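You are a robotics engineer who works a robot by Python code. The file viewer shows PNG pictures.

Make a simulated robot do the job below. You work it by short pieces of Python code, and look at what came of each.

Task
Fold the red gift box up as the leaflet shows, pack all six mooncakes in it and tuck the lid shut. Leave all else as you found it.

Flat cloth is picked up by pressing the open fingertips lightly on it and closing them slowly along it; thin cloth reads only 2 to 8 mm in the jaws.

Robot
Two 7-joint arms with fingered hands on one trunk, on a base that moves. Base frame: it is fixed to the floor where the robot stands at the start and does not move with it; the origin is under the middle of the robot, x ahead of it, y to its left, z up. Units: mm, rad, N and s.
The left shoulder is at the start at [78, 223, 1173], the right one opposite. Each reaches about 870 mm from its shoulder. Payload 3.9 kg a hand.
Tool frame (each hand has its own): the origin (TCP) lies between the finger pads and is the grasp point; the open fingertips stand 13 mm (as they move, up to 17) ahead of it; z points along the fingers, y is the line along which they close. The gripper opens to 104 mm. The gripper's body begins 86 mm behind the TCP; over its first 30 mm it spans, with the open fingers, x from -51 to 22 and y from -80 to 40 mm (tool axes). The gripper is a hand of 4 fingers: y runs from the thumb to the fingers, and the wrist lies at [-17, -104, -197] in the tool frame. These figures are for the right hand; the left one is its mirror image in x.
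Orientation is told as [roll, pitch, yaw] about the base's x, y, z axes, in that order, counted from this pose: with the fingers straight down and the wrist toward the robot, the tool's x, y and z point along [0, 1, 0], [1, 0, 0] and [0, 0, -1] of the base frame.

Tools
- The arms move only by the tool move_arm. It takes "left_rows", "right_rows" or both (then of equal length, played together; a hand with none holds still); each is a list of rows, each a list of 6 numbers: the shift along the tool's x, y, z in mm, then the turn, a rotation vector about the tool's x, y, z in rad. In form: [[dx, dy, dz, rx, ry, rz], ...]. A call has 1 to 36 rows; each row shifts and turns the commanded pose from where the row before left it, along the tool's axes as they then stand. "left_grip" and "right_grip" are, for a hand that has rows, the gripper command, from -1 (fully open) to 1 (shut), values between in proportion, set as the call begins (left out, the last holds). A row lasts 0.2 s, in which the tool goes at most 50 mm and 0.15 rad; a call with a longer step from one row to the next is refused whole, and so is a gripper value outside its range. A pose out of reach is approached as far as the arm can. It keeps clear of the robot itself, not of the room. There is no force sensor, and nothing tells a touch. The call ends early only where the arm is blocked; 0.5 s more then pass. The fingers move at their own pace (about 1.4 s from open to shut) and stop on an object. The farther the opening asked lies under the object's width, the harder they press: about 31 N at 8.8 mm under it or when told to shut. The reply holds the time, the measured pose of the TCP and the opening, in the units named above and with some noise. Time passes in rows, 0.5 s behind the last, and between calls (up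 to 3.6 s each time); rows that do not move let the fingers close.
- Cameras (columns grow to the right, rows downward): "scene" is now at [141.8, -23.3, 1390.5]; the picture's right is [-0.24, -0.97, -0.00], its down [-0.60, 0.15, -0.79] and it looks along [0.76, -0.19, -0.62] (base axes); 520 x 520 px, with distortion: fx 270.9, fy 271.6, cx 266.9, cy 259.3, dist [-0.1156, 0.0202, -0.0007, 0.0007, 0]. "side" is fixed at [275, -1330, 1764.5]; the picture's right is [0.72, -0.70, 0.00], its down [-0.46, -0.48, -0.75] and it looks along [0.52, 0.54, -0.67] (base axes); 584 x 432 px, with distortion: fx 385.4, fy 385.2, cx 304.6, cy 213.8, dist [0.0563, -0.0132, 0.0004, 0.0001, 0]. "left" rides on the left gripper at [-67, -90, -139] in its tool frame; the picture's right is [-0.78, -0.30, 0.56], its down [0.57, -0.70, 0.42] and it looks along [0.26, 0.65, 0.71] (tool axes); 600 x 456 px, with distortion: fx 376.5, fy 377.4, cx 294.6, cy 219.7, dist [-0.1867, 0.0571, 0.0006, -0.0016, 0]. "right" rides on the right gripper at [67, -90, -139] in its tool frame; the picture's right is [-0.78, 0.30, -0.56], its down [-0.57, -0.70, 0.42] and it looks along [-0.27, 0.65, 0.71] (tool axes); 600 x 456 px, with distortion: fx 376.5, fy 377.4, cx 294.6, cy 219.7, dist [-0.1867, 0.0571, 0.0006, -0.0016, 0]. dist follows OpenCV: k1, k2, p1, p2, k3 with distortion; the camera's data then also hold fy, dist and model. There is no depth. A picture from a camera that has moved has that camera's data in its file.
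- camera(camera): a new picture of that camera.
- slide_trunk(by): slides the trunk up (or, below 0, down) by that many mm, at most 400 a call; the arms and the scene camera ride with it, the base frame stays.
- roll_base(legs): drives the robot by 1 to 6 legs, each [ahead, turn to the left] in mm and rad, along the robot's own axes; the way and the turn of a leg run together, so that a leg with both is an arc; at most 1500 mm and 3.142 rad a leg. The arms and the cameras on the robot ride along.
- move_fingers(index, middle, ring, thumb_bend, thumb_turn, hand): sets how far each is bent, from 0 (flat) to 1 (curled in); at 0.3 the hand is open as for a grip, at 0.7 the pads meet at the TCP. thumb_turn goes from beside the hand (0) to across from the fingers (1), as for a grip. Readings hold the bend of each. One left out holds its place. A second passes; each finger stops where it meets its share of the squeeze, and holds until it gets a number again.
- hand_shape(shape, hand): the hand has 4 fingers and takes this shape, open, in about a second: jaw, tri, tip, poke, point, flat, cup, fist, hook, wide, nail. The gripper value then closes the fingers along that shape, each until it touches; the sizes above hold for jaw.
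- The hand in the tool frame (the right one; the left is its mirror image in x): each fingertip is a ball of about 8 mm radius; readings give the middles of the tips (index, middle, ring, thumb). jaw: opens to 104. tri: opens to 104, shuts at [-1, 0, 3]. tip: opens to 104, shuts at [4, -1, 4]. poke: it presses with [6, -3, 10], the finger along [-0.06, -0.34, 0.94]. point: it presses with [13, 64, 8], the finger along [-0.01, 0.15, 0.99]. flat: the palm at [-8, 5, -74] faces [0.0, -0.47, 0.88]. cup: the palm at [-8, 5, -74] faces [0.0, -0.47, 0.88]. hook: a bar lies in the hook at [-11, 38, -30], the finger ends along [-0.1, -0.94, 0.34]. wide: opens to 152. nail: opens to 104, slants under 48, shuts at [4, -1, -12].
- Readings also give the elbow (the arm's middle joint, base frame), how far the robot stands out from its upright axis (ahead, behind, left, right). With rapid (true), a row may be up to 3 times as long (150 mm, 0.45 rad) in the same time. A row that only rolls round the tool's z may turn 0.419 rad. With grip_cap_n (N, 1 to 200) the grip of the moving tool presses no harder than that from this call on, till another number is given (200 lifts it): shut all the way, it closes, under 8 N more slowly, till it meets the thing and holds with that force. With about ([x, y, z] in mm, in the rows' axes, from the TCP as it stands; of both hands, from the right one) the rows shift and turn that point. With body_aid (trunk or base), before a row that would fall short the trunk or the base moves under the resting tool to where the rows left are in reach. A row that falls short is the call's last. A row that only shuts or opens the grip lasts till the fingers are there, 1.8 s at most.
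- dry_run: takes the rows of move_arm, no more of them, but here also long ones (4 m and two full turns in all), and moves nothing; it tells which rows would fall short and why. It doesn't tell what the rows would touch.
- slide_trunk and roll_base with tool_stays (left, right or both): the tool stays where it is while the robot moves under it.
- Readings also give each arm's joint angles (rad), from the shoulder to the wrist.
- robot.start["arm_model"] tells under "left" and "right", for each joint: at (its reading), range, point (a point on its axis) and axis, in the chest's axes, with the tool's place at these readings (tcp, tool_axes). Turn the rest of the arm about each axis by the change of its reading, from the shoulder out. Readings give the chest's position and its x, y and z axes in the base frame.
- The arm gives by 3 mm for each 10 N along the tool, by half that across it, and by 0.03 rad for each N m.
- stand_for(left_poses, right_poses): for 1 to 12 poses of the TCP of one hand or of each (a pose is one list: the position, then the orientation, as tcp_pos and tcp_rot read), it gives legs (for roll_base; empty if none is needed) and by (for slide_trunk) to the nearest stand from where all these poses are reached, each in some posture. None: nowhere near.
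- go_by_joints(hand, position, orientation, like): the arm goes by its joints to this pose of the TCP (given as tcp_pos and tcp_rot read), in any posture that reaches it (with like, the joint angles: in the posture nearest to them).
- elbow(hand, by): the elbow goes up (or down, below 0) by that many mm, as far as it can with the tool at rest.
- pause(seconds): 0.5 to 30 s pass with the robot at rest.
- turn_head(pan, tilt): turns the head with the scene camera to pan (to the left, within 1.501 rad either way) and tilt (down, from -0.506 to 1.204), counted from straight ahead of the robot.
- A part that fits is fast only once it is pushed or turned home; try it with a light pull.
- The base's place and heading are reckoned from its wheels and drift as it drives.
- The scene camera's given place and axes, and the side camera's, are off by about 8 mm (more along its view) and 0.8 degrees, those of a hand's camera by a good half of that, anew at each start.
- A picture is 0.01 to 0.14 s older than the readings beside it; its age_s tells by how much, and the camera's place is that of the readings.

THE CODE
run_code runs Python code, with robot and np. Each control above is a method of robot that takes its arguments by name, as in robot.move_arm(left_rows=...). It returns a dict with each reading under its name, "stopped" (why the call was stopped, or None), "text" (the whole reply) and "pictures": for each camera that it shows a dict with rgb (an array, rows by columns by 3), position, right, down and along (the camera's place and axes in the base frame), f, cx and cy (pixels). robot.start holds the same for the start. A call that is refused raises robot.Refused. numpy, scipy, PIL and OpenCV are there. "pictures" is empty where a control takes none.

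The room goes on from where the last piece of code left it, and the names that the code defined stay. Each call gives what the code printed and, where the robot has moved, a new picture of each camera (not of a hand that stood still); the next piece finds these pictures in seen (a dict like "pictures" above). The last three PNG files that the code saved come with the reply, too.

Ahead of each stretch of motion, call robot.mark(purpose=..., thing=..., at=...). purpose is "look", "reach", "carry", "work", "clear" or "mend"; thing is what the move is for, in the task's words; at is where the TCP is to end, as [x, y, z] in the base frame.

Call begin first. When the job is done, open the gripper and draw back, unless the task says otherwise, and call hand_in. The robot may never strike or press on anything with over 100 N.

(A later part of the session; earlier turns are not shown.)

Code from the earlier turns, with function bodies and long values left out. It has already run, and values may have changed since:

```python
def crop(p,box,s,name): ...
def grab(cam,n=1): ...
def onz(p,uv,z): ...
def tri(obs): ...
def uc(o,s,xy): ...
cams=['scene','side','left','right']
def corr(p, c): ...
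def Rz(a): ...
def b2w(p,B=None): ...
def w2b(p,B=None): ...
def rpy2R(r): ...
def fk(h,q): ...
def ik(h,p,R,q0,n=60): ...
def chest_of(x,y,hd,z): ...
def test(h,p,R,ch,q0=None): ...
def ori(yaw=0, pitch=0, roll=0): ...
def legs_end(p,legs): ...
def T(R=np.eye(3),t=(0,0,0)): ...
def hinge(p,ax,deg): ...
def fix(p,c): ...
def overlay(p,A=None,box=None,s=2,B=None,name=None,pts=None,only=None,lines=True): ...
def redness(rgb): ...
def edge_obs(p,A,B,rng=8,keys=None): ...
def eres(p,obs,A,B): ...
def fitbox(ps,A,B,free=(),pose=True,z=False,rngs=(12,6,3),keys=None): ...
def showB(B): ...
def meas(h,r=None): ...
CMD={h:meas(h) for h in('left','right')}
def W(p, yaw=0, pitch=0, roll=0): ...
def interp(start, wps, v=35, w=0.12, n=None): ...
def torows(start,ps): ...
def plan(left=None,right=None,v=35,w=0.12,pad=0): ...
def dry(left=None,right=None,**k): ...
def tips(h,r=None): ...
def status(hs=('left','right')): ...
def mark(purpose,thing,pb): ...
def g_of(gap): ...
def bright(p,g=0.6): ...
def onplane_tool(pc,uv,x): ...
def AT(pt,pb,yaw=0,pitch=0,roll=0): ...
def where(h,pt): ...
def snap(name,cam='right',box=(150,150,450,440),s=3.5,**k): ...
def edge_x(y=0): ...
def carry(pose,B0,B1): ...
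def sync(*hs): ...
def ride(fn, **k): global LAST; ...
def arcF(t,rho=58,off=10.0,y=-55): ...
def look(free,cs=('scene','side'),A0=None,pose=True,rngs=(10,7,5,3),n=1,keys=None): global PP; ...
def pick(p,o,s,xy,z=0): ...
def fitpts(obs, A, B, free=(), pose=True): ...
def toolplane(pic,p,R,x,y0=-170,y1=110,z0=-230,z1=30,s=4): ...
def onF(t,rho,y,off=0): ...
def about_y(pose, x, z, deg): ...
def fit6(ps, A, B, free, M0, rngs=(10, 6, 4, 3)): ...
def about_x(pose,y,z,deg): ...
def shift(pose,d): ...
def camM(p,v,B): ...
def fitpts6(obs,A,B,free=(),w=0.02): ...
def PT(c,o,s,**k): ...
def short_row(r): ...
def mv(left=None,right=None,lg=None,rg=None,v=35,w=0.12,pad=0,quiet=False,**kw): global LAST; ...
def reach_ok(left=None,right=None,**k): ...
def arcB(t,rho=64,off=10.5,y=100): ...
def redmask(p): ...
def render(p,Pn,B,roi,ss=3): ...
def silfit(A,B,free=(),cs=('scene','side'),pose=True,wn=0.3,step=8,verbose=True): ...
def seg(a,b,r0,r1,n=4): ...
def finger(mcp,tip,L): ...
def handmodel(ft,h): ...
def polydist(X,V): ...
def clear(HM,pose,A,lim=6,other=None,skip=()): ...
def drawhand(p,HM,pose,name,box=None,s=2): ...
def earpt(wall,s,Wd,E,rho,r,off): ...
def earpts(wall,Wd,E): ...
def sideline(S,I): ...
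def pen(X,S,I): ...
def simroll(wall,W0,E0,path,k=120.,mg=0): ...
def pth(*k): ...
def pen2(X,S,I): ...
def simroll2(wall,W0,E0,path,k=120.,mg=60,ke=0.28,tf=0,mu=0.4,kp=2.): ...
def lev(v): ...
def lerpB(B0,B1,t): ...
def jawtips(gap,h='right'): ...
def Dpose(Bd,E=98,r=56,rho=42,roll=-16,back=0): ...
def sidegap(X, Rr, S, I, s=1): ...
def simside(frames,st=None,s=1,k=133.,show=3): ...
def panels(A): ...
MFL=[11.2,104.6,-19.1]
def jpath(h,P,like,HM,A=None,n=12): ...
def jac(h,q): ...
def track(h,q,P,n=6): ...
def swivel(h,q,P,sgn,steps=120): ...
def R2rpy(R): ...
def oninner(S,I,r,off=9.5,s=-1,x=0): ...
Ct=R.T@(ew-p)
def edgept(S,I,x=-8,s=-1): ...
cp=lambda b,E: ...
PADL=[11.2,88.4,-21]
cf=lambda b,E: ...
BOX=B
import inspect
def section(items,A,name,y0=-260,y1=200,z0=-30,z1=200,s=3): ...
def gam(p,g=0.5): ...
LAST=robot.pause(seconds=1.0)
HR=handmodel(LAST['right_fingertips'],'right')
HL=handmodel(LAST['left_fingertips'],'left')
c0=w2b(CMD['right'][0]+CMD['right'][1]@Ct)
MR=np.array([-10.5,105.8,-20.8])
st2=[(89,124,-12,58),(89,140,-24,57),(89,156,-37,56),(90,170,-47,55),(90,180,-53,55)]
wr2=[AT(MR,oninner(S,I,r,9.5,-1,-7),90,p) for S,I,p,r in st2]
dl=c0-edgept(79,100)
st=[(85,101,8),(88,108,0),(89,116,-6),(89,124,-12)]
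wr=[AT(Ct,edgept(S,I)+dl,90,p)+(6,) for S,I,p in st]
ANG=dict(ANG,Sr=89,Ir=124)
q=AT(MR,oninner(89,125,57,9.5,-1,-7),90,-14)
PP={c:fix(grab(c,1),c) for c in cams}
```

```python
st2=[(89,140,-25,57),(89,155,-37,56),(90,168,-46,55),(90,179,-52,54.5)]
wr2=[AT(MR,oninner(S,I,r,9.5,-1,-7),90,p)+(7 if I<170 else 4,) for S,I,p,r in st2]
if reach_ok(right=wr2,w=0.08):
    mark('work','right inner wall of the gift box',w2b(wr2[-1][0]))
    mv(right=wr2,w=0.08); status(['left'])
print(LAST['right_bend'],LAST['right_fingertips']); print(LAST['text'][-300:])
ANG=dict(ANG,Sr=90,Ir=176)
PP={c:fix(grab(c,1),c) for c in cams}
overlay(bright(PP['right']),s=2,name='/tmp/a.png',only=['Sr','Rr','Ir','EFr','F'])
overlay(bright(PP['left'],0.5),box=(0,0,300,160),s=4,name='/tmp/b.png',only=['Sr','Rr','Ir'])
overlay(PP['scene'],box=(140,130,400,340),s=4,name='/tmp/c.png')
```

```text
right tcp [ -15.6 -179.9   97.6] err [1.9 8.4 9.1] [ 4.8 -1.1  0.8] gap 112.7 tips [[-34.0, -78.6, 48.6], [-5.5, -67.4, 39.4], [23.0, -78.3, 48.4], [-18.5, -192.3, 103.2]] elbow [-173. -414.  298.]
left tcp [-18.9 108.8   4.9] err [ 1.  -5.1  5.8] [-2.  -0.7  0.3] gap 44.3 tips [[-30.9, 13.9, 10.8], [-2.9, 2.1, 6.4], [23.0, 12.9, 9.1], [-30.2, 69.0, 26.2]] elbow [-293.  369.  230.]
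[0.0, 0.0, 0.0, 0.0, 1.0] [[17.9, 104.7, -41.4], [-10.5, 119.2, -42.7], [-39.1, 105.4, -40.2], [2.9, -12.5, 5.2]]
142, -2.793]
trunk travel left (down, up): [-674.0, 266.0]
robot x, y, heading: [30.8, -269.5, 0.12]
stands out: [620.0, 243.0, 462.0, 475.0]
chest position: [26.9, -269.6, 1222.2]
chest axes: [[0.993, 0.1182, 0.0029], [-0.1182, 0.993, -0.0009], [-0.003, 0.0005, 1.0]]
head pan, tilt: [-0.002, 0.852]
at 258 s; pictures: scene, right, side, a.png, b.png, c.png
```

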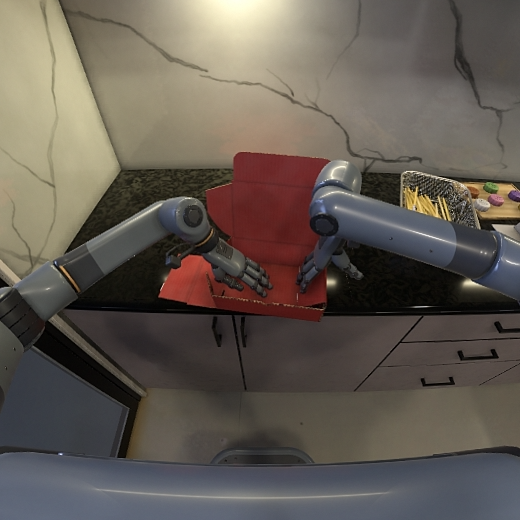

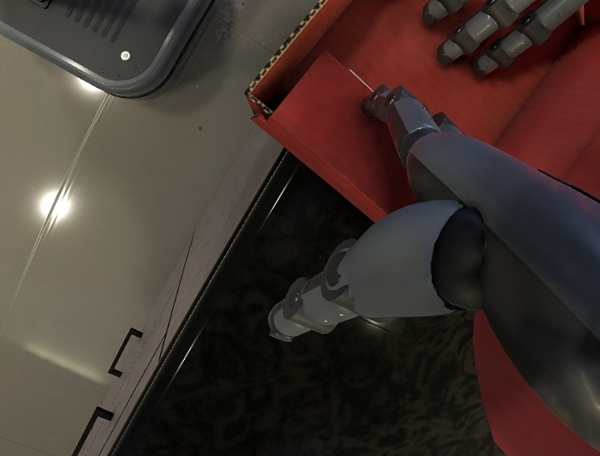

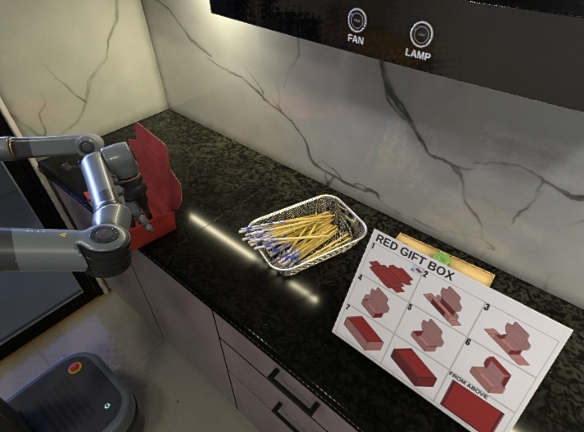

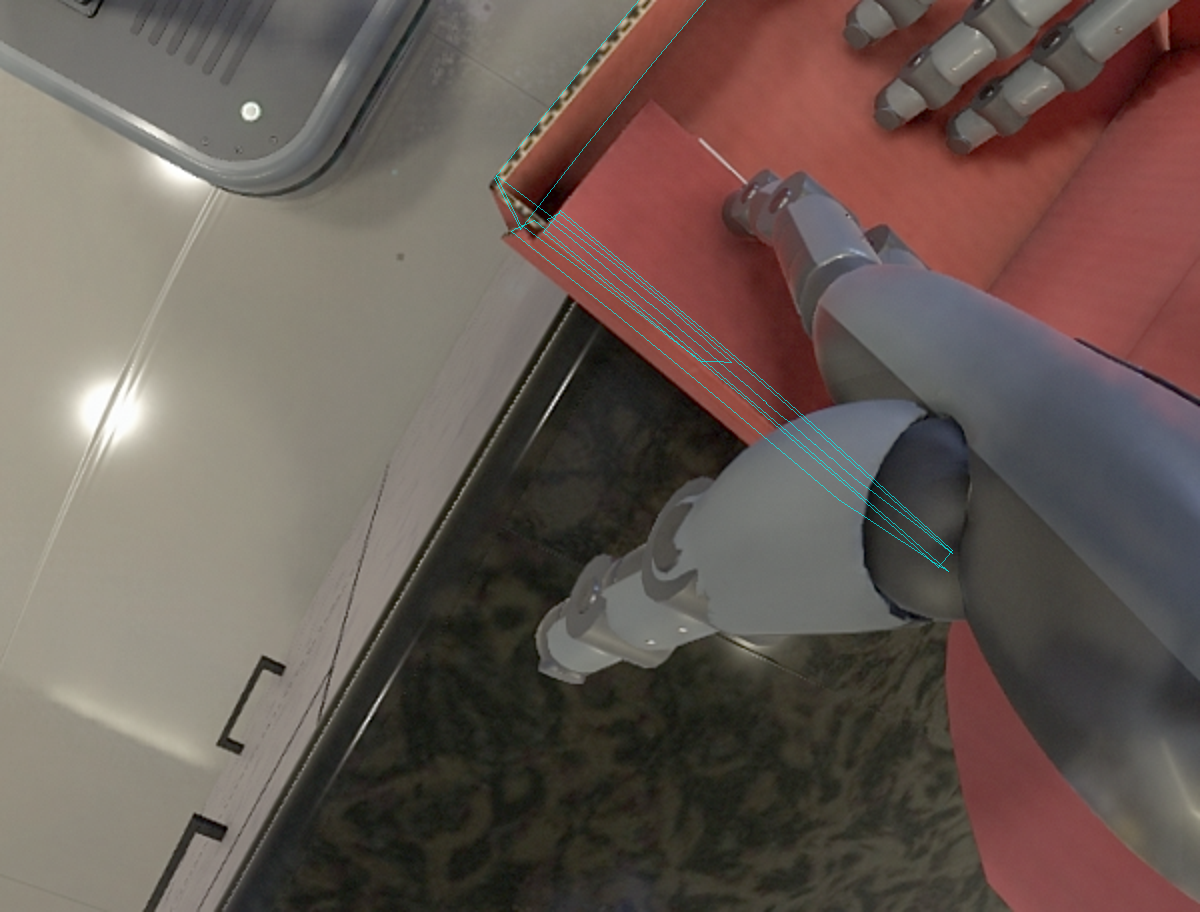

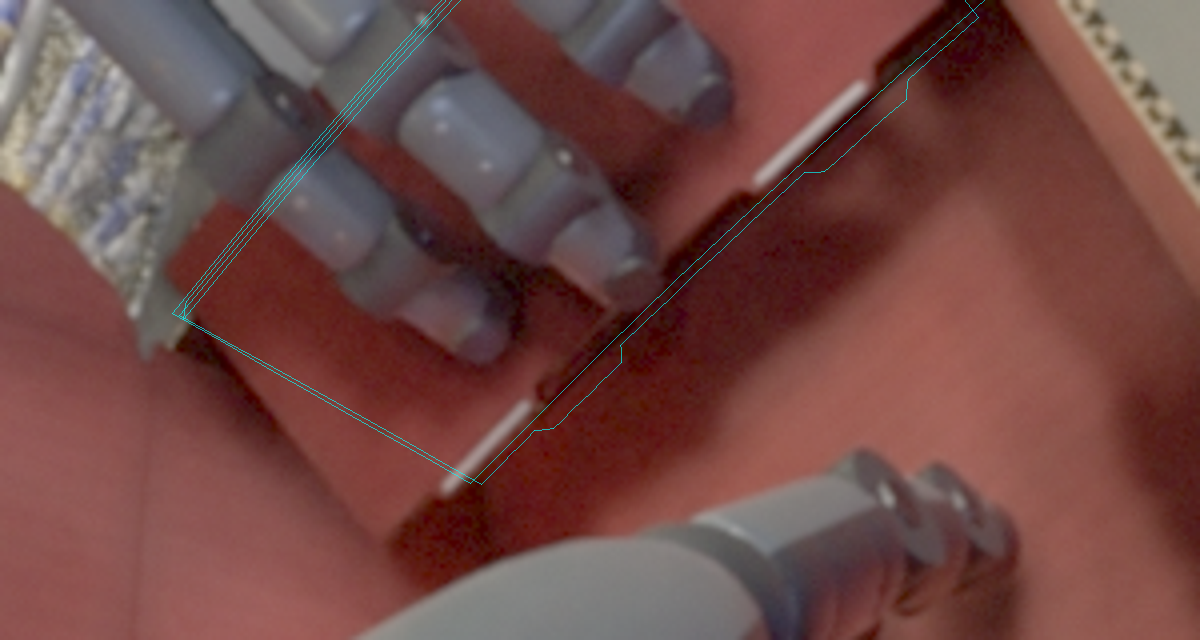

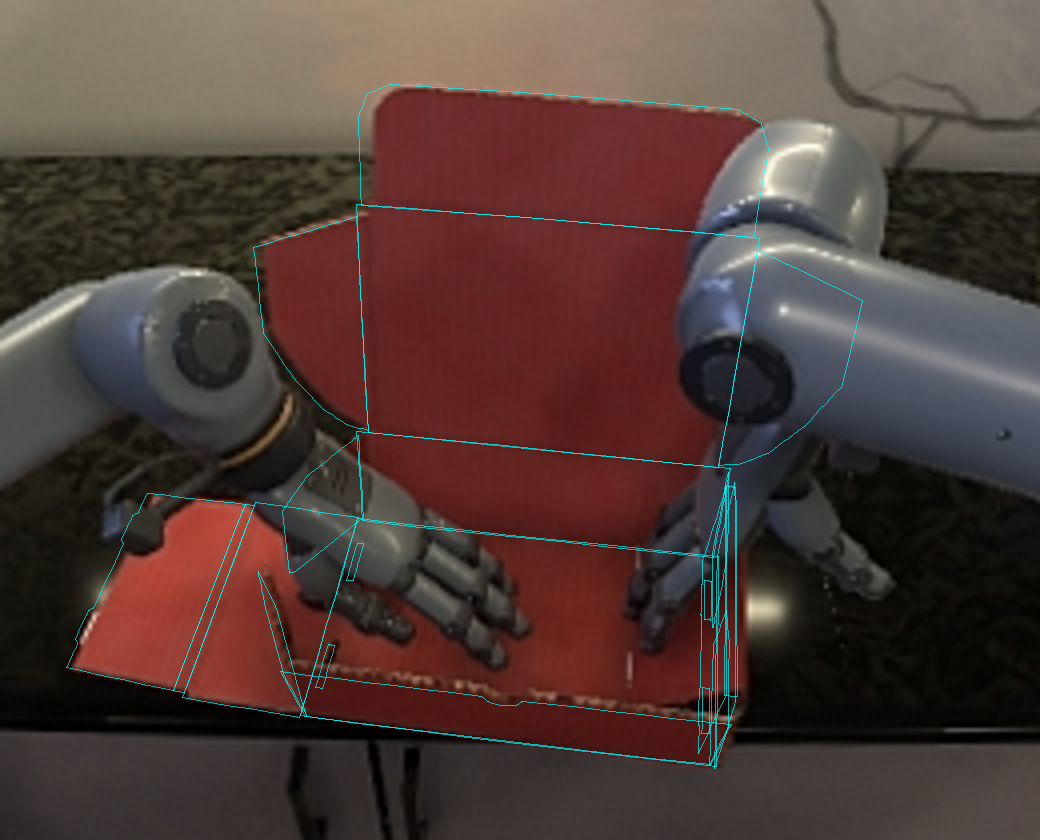

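```python
PP={c:fix(grab(c,4),c) for c in cams}
crop(bright(PP['right'],0.55),(230,30,380,170),7,'/tmp/a.png')
crop(bright(PP['left'],0.45),(0,0,300,170),4.5,'/tmp/b.png')
crop(bright(PP['side'],0.7),(70,110,210,260),7,'/tmp/c.png')
```

```text
at 258 s; pictures: a.png, b.png, c.png
```

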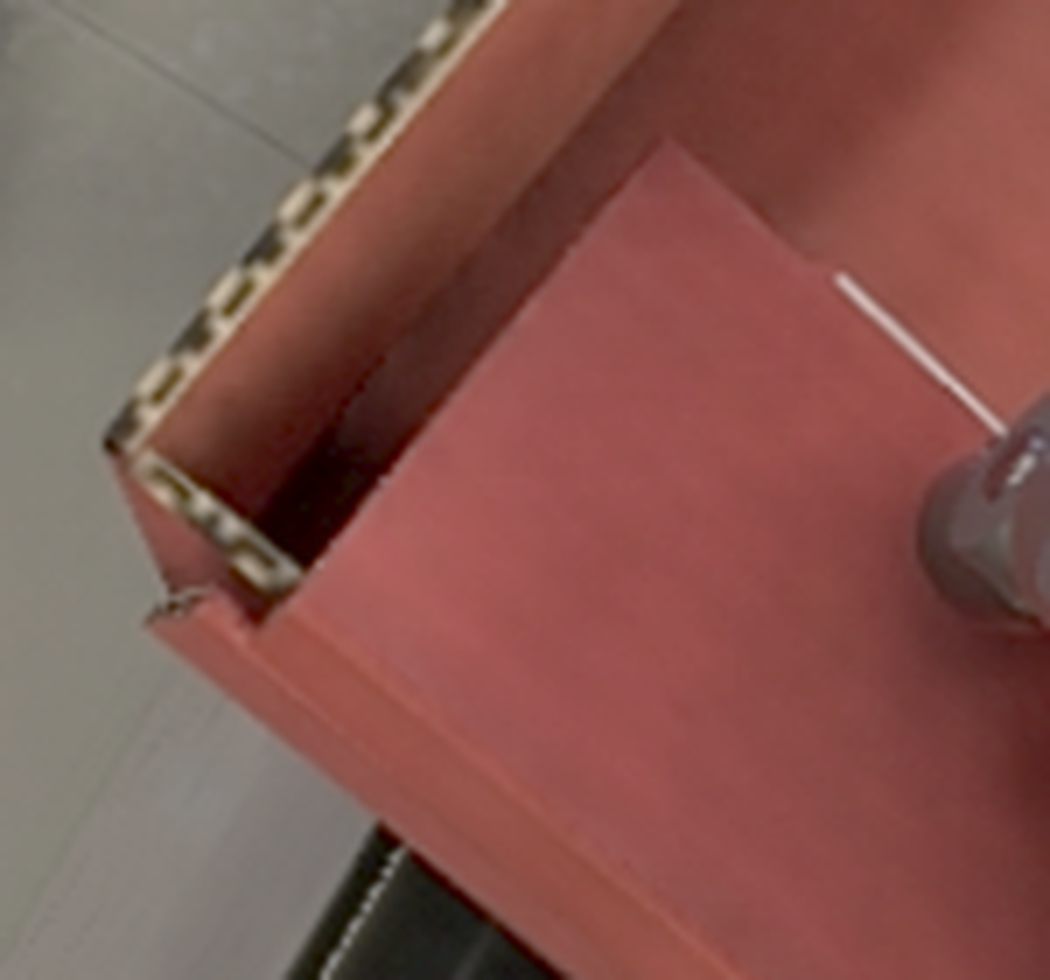

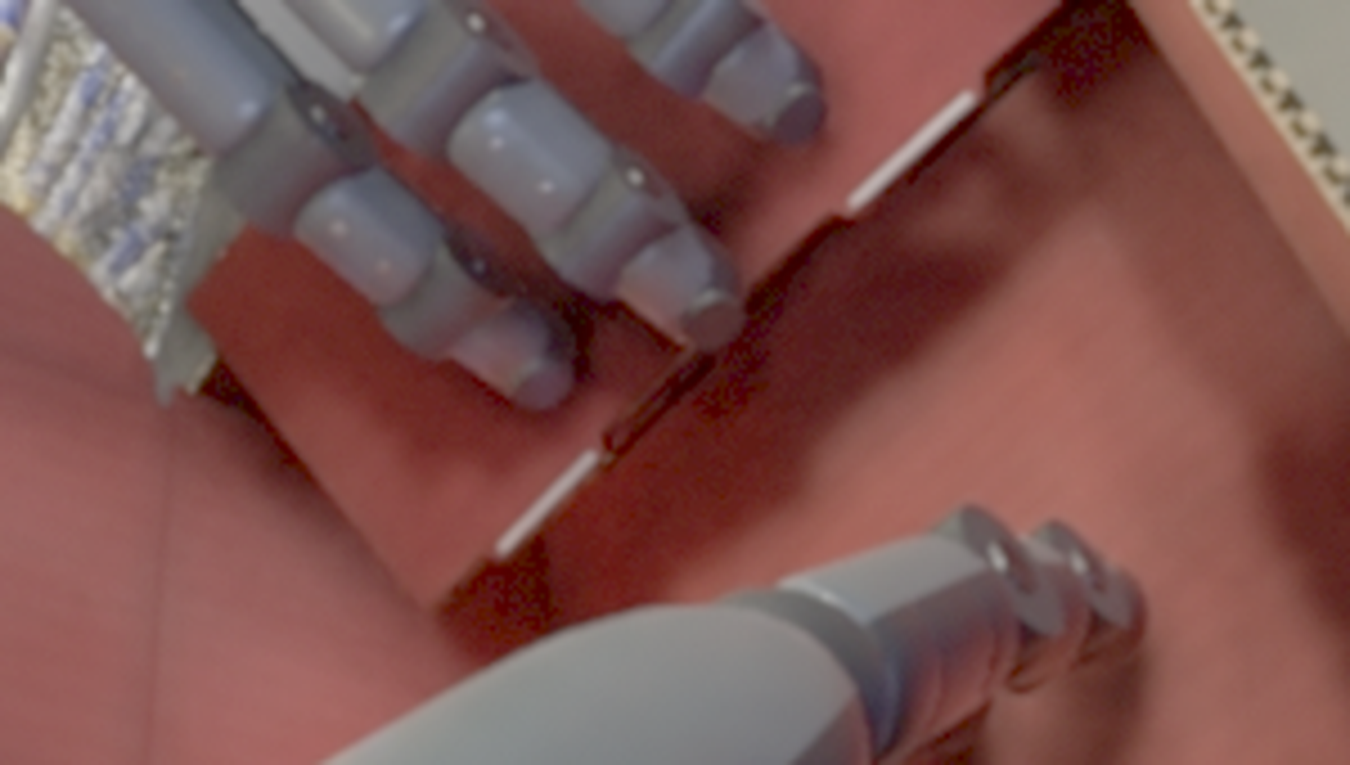

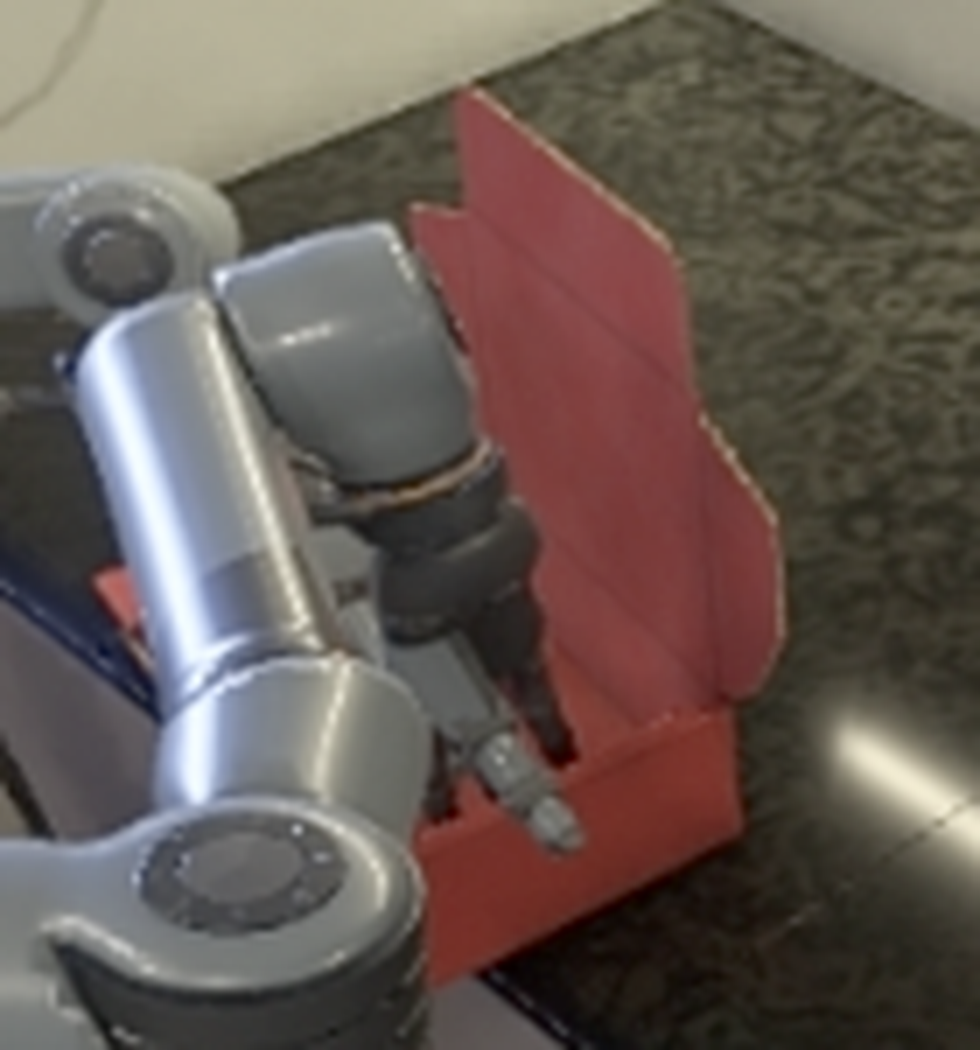

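```python
print(w2b(PP['right']['position']),w2b(PP['left']['position']))
A,B=silfit(dict(ANG,Ir=133,F=81),BOX,['B','F'],step=2)
print(A,showB(B))
for c,bx,s,n in(('right',(230,30,380,170),7,'a'),('left',(0,0,600,456),2.2,'b'),('scene',(140,130,400,340),4,'c')):
    overlay(bright(PP[c],0.55),A,box=bx,s=s,B=B,name=f'/tmp/{n}.png')
```

```text
[ -89.2 -141.3  254. ] [-93.3 169.  157.1]
{'F': 84.5, 'B': 80.1, 'L': 0.0, 'EBl': 64.0, 'EBr': 91.0, 'EFl': 63.0, 'EFr': 91.0, 'TR': 0.0, 'Sl': 4.0, 'Il': 0.0, 'Sr': 90.0, 'Ir': 133.0} ([552.2, -231.8, 862.0], -0.87) cost 2723
{'F': np.float64(84.5174894823755), 'B': np.float64(80.05978511842497), 'L': 0, 'EBl': 64, 'EBr': 91, 'EFl': 63, 'EFr': 91, 'TR': 0, 'Sl': np.float64(4.000803874430077), 'Il': 0, 'Sr': 90, 'Ir': 133} ([552.2, -231.8, 862.0], -0.87)
at 258 s; pictures: a.png, b.png, c.png
```

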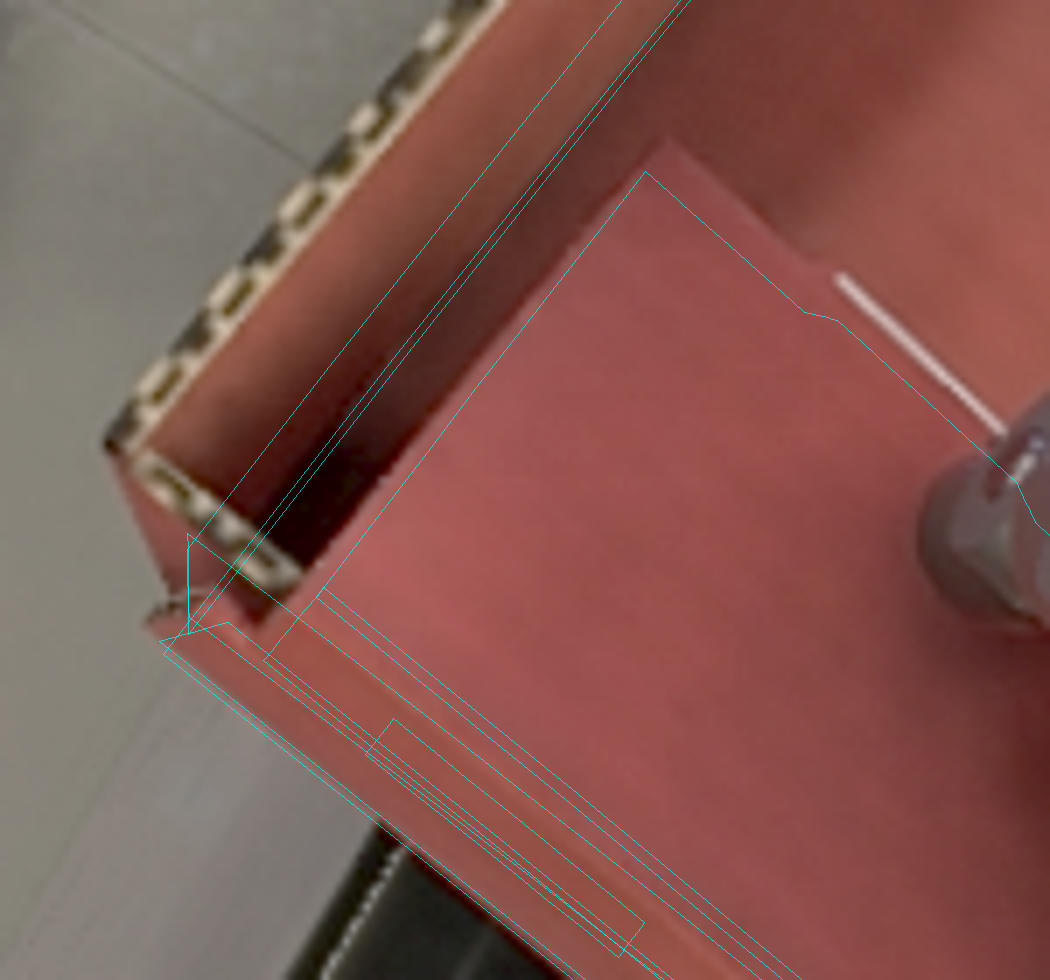

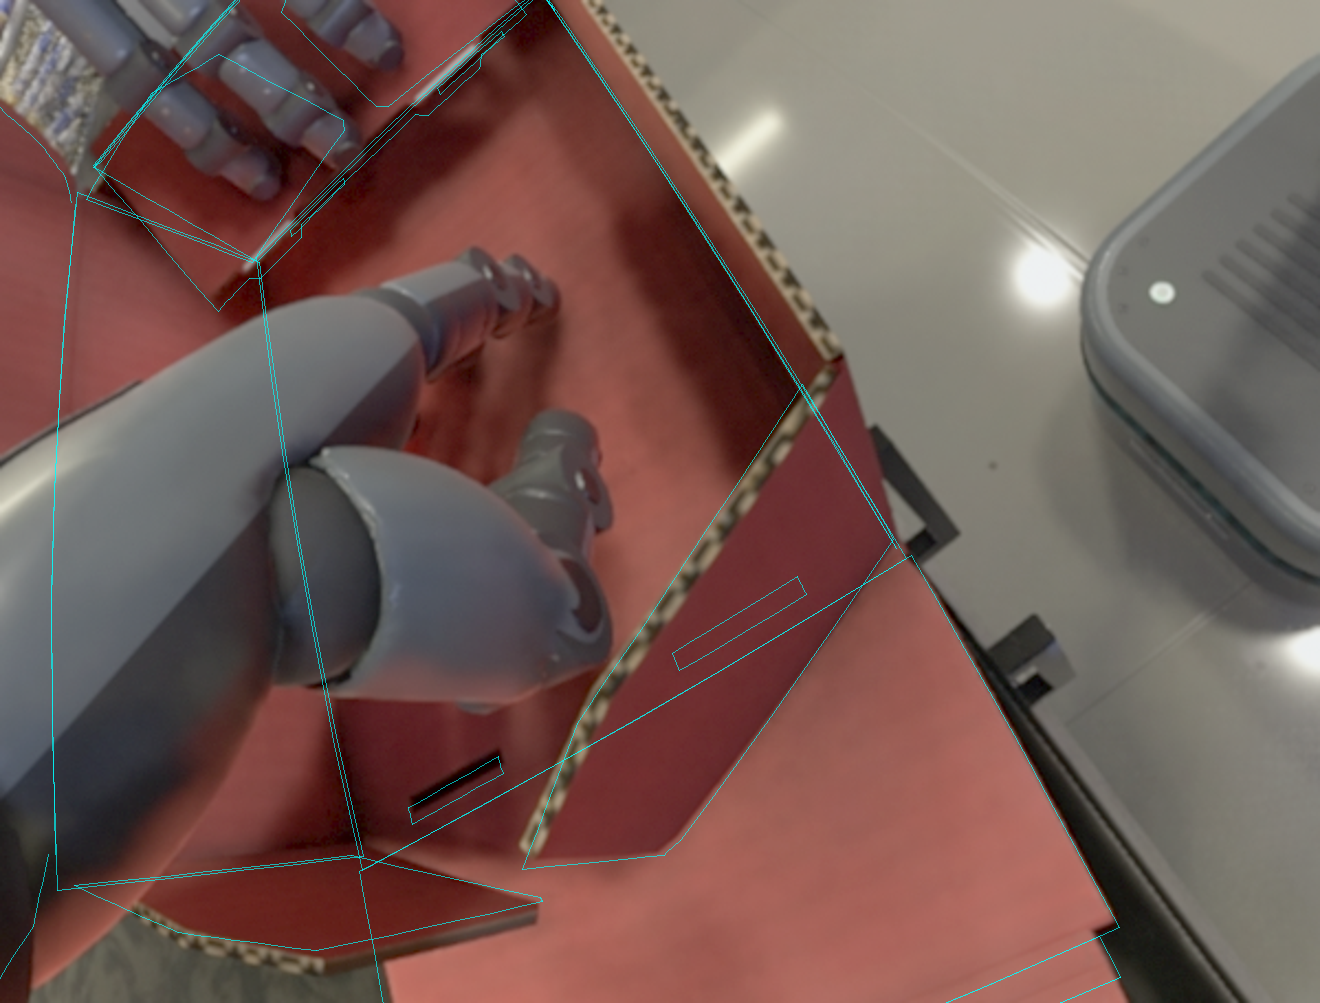

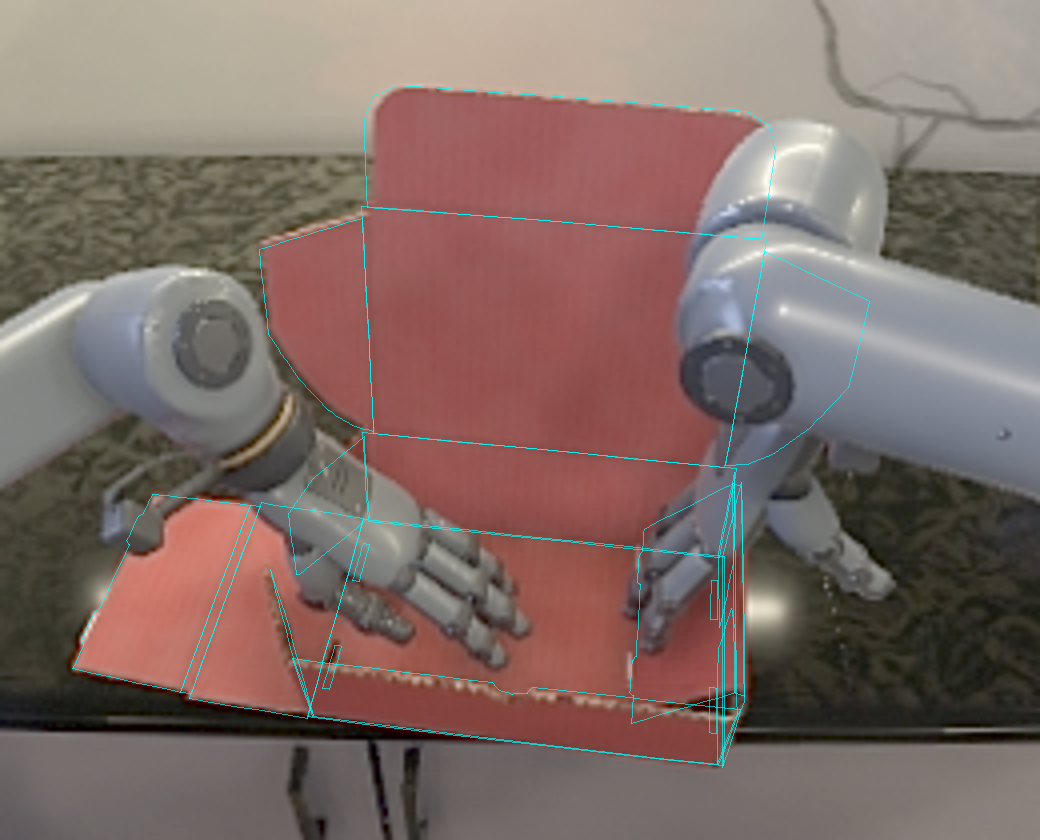

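```python
BOX=B; ANG=dict(A,F=80,Ir=130)
crop(bright(PP['left'],0.55),(40,140,420,456),3.2,'/tmp/a.png')
for k in('EFl','EBl'): print(k,panels(ANG)[k].round(1))
```

```text
EFl [[-79.2 120.    2.2]
 [-16.6 152.4  13.2]
 [-14.2 153.9  16.7]
 [-22.6 153.9  64.5]
 [-46.1 142.8  73. ]
 [-90.8 120.   68.2]]
EBl [[ 79.7 119.8   2.2]
 [ 16.4 151.1  13.3]
 [ 13.9 152.6  16.3]
 [ 22.4 152.6  65. ]
 [ 46.1 141.9  73.6]
 [ 91.3 119.8  68.7]]
at 258 s; pictures: a.png
```

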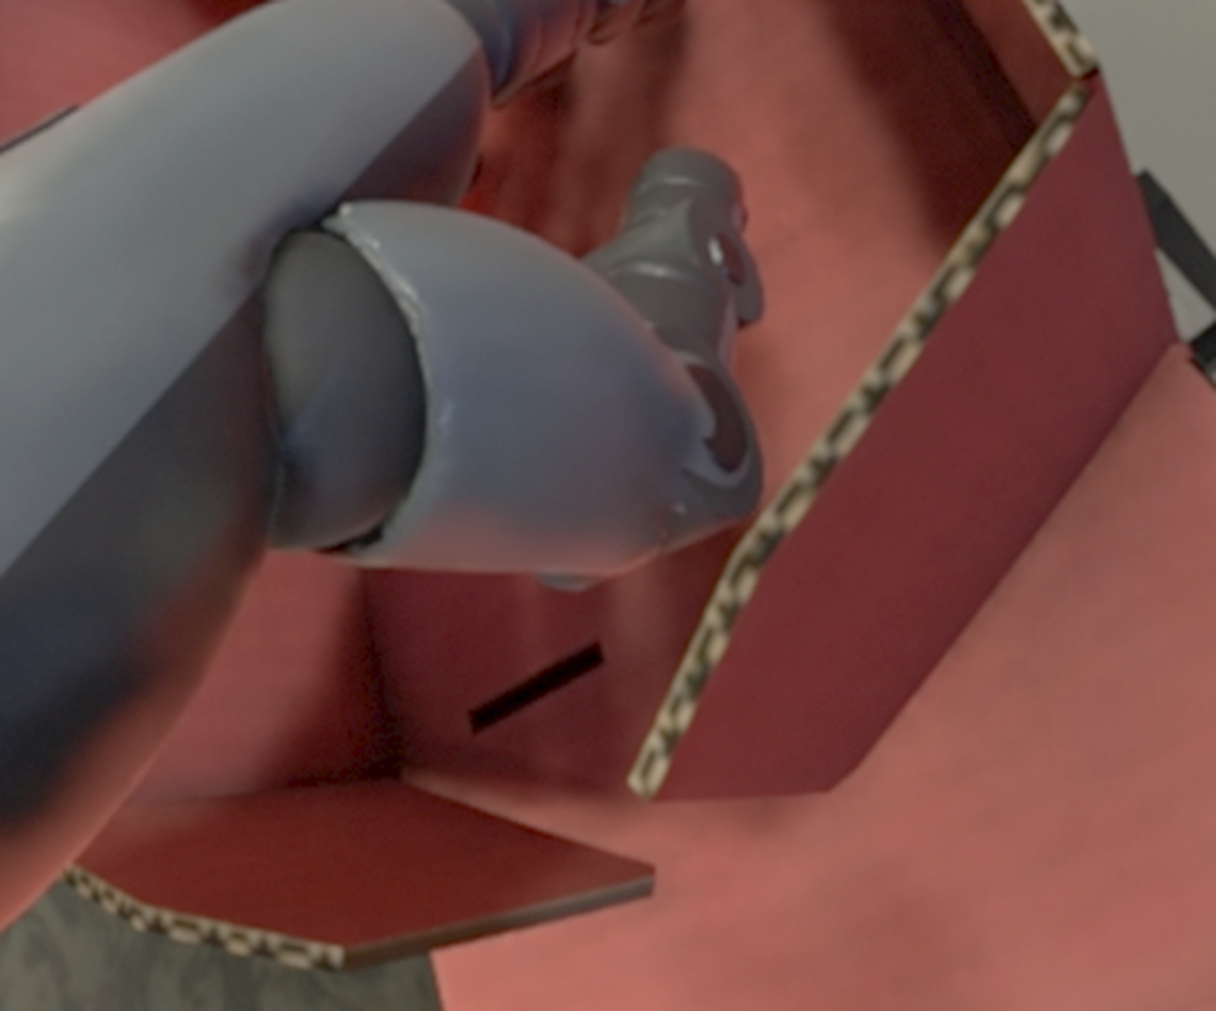

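```python
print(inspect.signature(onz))
o=(40,140); s=3.2
for n,xy,z in(('Fend',(640,790),64.7),('Fcorner',(748,560),73),('Fhinge',(1085,85),68.2),('Bend',(340,957),65),('Bcorner',(150,915),73.6),('Fbot',(830,790),16.7),('Bbot',(652,885),16.3),('slot a',(474,720),0),('slot b',(600,652),0)):
    print(n,[w2b(np.ravel(onz(PP['left'],uc(o,s,xy),862+z+dz))).round(1).tolist() for dz in(0,-3)])
print(PADL, LAST['left_fingertips'])
```

```text
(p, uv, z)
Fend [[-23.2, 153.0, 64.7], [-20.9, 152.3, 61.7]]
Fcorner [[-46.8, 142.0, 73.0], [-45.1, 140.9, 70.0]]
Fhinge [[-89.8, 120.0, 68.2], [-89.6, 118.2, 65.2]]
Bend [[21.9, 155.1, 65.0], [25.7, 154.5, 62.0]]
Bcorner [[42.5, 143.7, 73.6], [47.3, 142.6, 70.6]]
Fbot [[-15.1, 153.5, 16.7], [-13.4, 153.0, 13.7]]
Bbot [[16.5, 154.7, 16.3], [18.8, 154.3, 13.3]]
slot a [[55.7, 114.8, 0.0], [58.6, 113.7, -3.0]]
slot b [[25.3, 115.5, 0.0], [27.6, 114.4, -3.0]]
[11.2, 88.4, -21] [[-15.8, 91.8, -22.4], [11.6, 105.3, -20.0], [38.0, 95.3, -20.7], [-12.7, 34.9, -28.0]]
at 258 s; pictures: none, as the robot has not moved
```

```python
LP=np.array([11.2,86.3,-31.2])
HL=handmodel([[-16.5,94.5,-24],[11.3,104.6,-19],[38,95.3,-20.7],[-12.7,34.9,-28]],'left')
wr=[AT(MR,oninner(90,150,58,9.5,-1,-7),90,-36),AT(MR,oninner(89,123,60,9.5,-1,-7),90,-22)]
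wl=[AT(MFL,(-5,12,25),-88,-12)+(20,),AT(MFL,(-5,20,62),-88,-7),AT(MFL,(-6,62,98),-90,4),AT(LP,(-1,128,112),-90,16),AT(LP,(0,147,92),-90,24)+(20,)]
for q in interp(CMD['left'],wl): print(w2b(q[0]+q[1]@LP).round(),clear(HL,q,ANG,other=(HR,wr[-1])))
for y,z,E,Wd in((147,74.5,63,80),(156,70,55,85),(165,66,47,90)):
    print(y,z,clear(HL,AT(LP,(0,y,z),-90,24),dict(ANG,EFl=E,EBl=E,F=Wd,B=Wd),lim=8))
print(reach_ok(right=wr),reach_ok(left=wl+[AT(LP,(0,168,58),-90,24)]))
```

```text
[-6. 27. 26.] middletip/floor 1, middletip/counter 4, ringtip/floor 5
[-6. 27. 41.] 
[-6. 37. 76.] 
[-6. 58. 93.] 
[ -6.  81. 109.] 
[ -3. 104. 111.] 
[ -1. 128. 112.] 
[ -0. 137. 102.] 
[  0. 147.  92.] 
147 74.5 ring/EBl -0, ringtip/EBl -0, indextip/EFl 3, index/EFl 6
156 70 ringtip/EBl -0, ring/EBl -0, indextip/EFl 2, index/EFl 5
165 66 ringtip/EBl -1, indextip/EFl 0, ring/EBl 0, index/EFl 6
True True
at 258 s; pictures: scene, side
```

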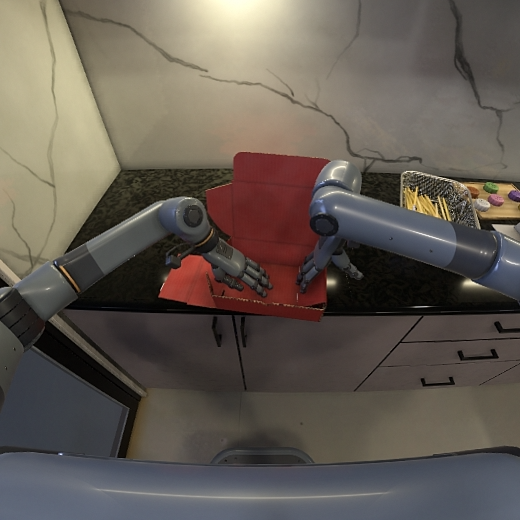

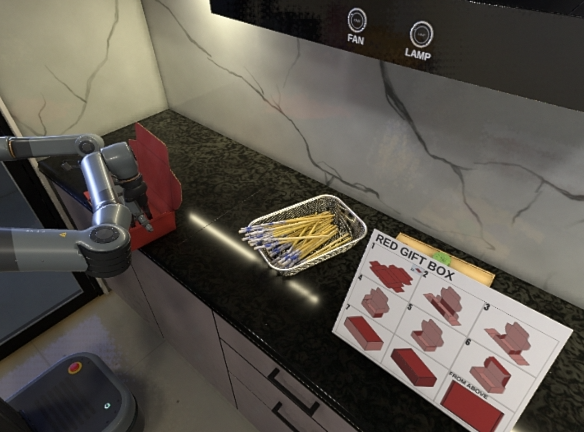

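```python
mark('mend','right inner wall of the gift box (ease the jam)',w2b(wr[-1][0]))
mv(right=wr,v=12,w=0.1)
mark('reach','left ears of the gift box (press the walls upright)',w2b(wl[-1][0]))
mv(left=wl)
print(LAST['left_fingertips'],LAST['right_fingertips'])
PP={c:fix(grab(c,2),c) for c in cams}
ANG=dict(ANG,Ir=121)
overlay(bright(PP['right']),s=2,name='/tmp/a.png')
overlay(bright(PP['left'],0.5),s=2,name='/tmp/b.png',pts=b2w(tips('left')))
overlay(PP['scene'],box=(140,130,400,340),s=4,name='/tmp/c.png',pts=b2w(tips('left')))
```

```text
right tcp [ -15.8 -168.8   73.5] err [1.7 0.7 1.4] [ 0.4 -0.3  0. ] gap 111.9 tips [[-34.5, -57.2, 69.9], [-4.8, -45.0, 66.6], [25.1, -57.3, 68.4], [-18.7, -182.3, 73.3]] elbow [-223. -466.  289.]
left tcp [-11.3 209.8  29.6] err [-0.1 -3.4  1.2] [-0.3 -0.3 -0.1] gap 44.3 tips [[-27.5, 135.3, 87.7], [-0.1, 122.0, 91.2], [26.3, 131.4, 87.8], [-24.2, 189.5, 69.4]] elbow [-339.  388.  201.]
[[-15.8, 91.8, -22.4], [11.6, 105.3, -20.0], [38.0, 95.3, -20.7], [-12.7, 34.9, -28.0]] [[17.1, 98.2, -32.2], [-10.9, 110.5, -30.1], [-38.9, 101.6, -30.6], [2.9, -12.5, 5.2]]
at 262 s; pictures: scene, right, left, side, a.png, b.png, c.png
```

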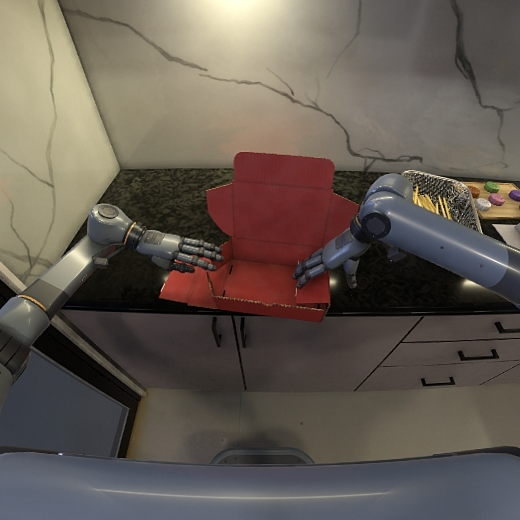

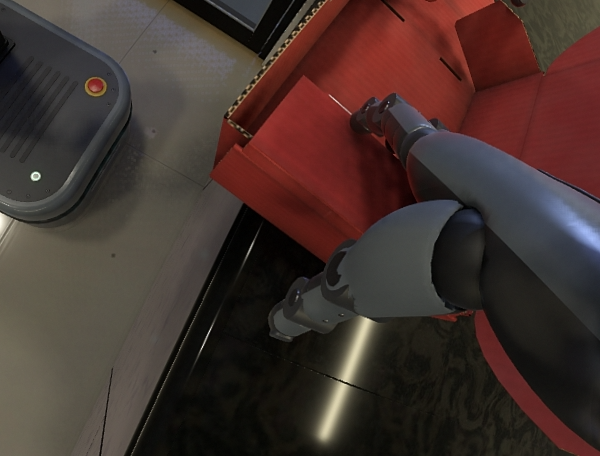

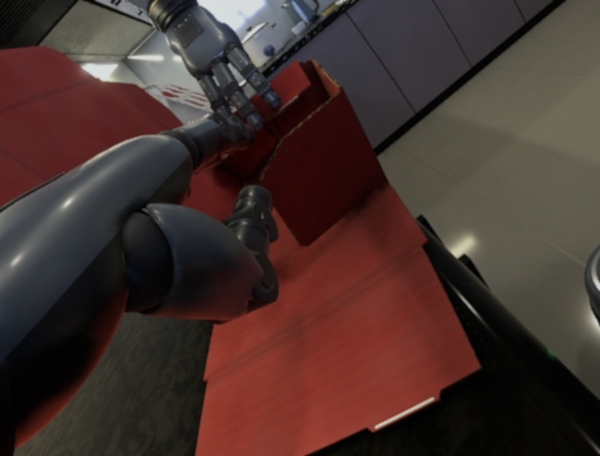

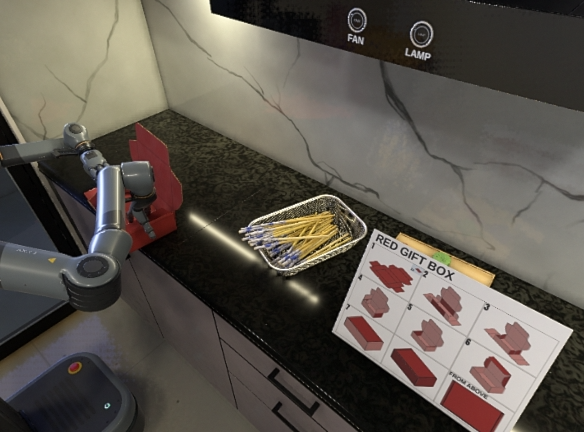

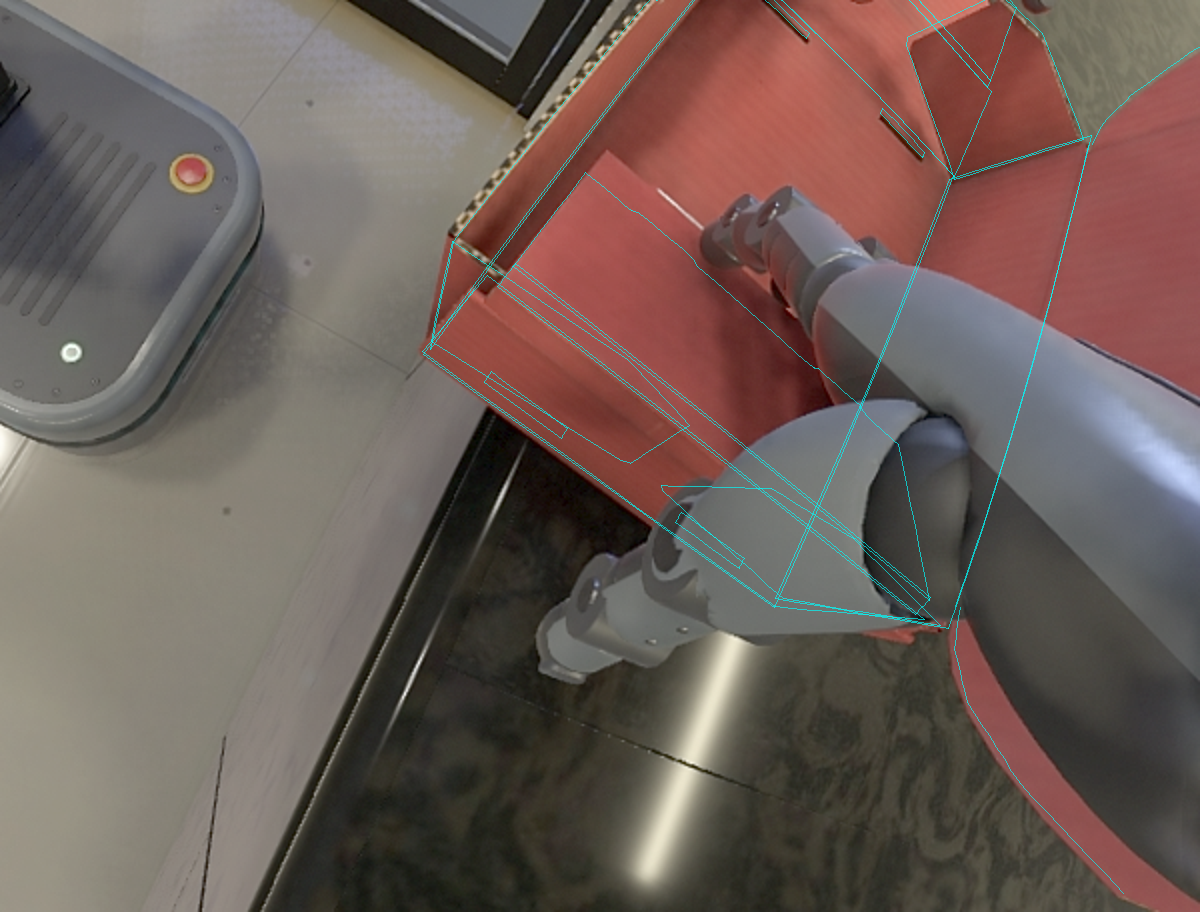

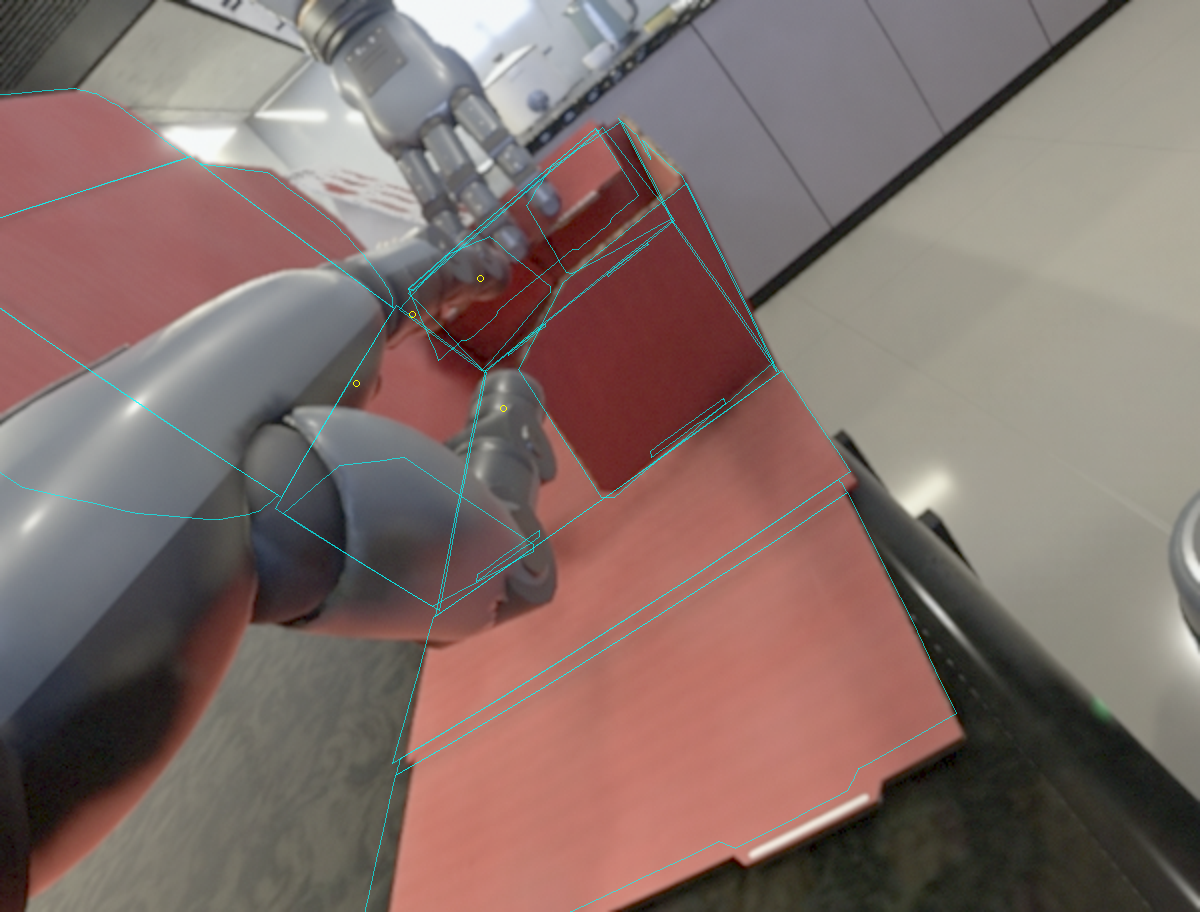

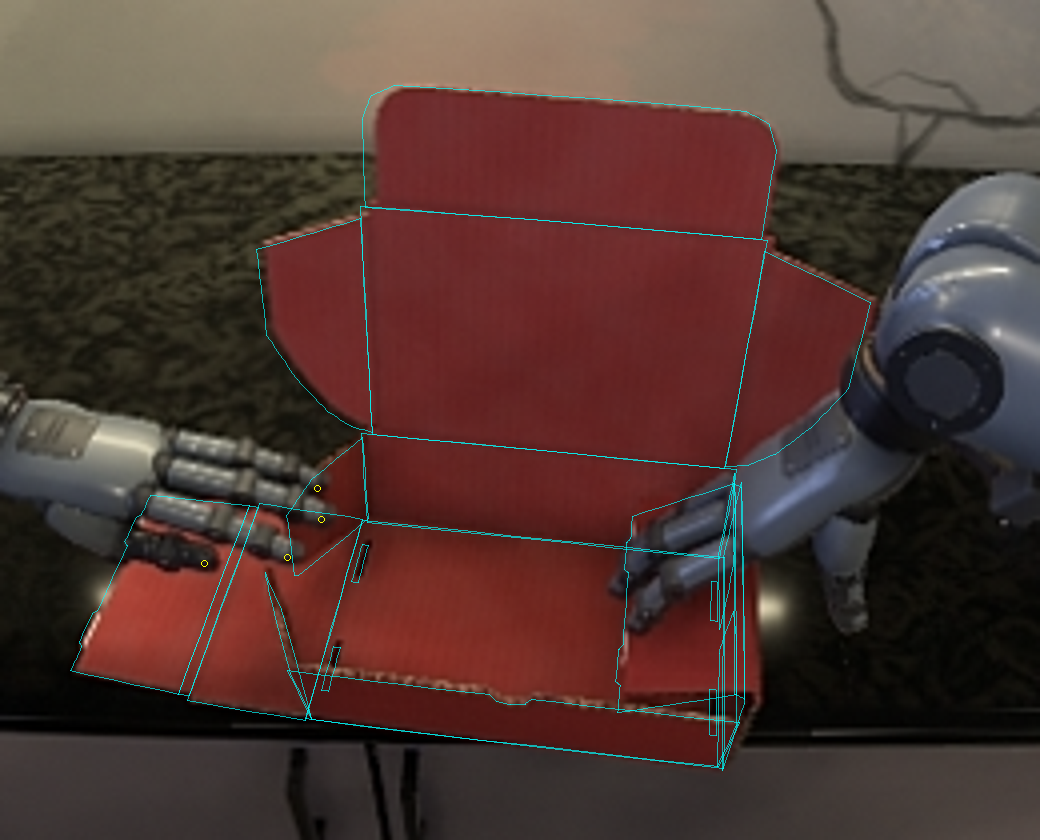

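```python
wl=[AT(LP,(0.5,148,76),-90,24)+(8,),AT(LP,(0.5,157,68.5),-90,24)+(4,),AT(LP,(0.5,166,60),-90,24)+(4,)]
mark('work','front and back walls of the gift box (hold upright by the left ears)',w2b(wl[-1][0]))
mv(left=wl)
print(LAST['left_fingertips'],LAST['right_fingertips'])
PP={c:fix(grab(c,2),c) for c in cams}
A1=dict(ANG,F=90,B=90,EFl=47,EBl=47,Sr=85,Ir=110)
overlay(bright(PP['right']),A1,s=2,name='/tmp/a.png')
overlay(bright(PP['left'],0.5),A1,s=2,name='/tmp/b.png',pts=b2w(tips('left')))
overlay(PP['scene'],A1,box=(140,130,400,340),s=4,name='/tmp/c.png',pts=b2w(tips('left')))
```

```text
left tcp [-11.6 230.9  -1.7] err [-0.9 -1.3  1.9] [-0.1 -0.3 -0.1] gap 44.3 tips [[-28.2, 153.9, 55.0], [-0.3, 142.9, 59.6], [27.1, 153.6, 52.6], [-24.5, 210.4, 38.0]] elbow [-330.  381.  195.]
[[-16.3, 93.4, -20.5], [11.6, 105.3, -20.0], [39.0, 92.6, -17.9], [-12.7, 34.9, -28.0]] [[17.3, 96.6, -28.5], [-11.4, 108.5, -28.9], [-38.9, 101.6, -30.6], [2.9, -12.5, 5.2]]
at 265 s; pictures: scene, left, side, a.png, b.png, c.png
```

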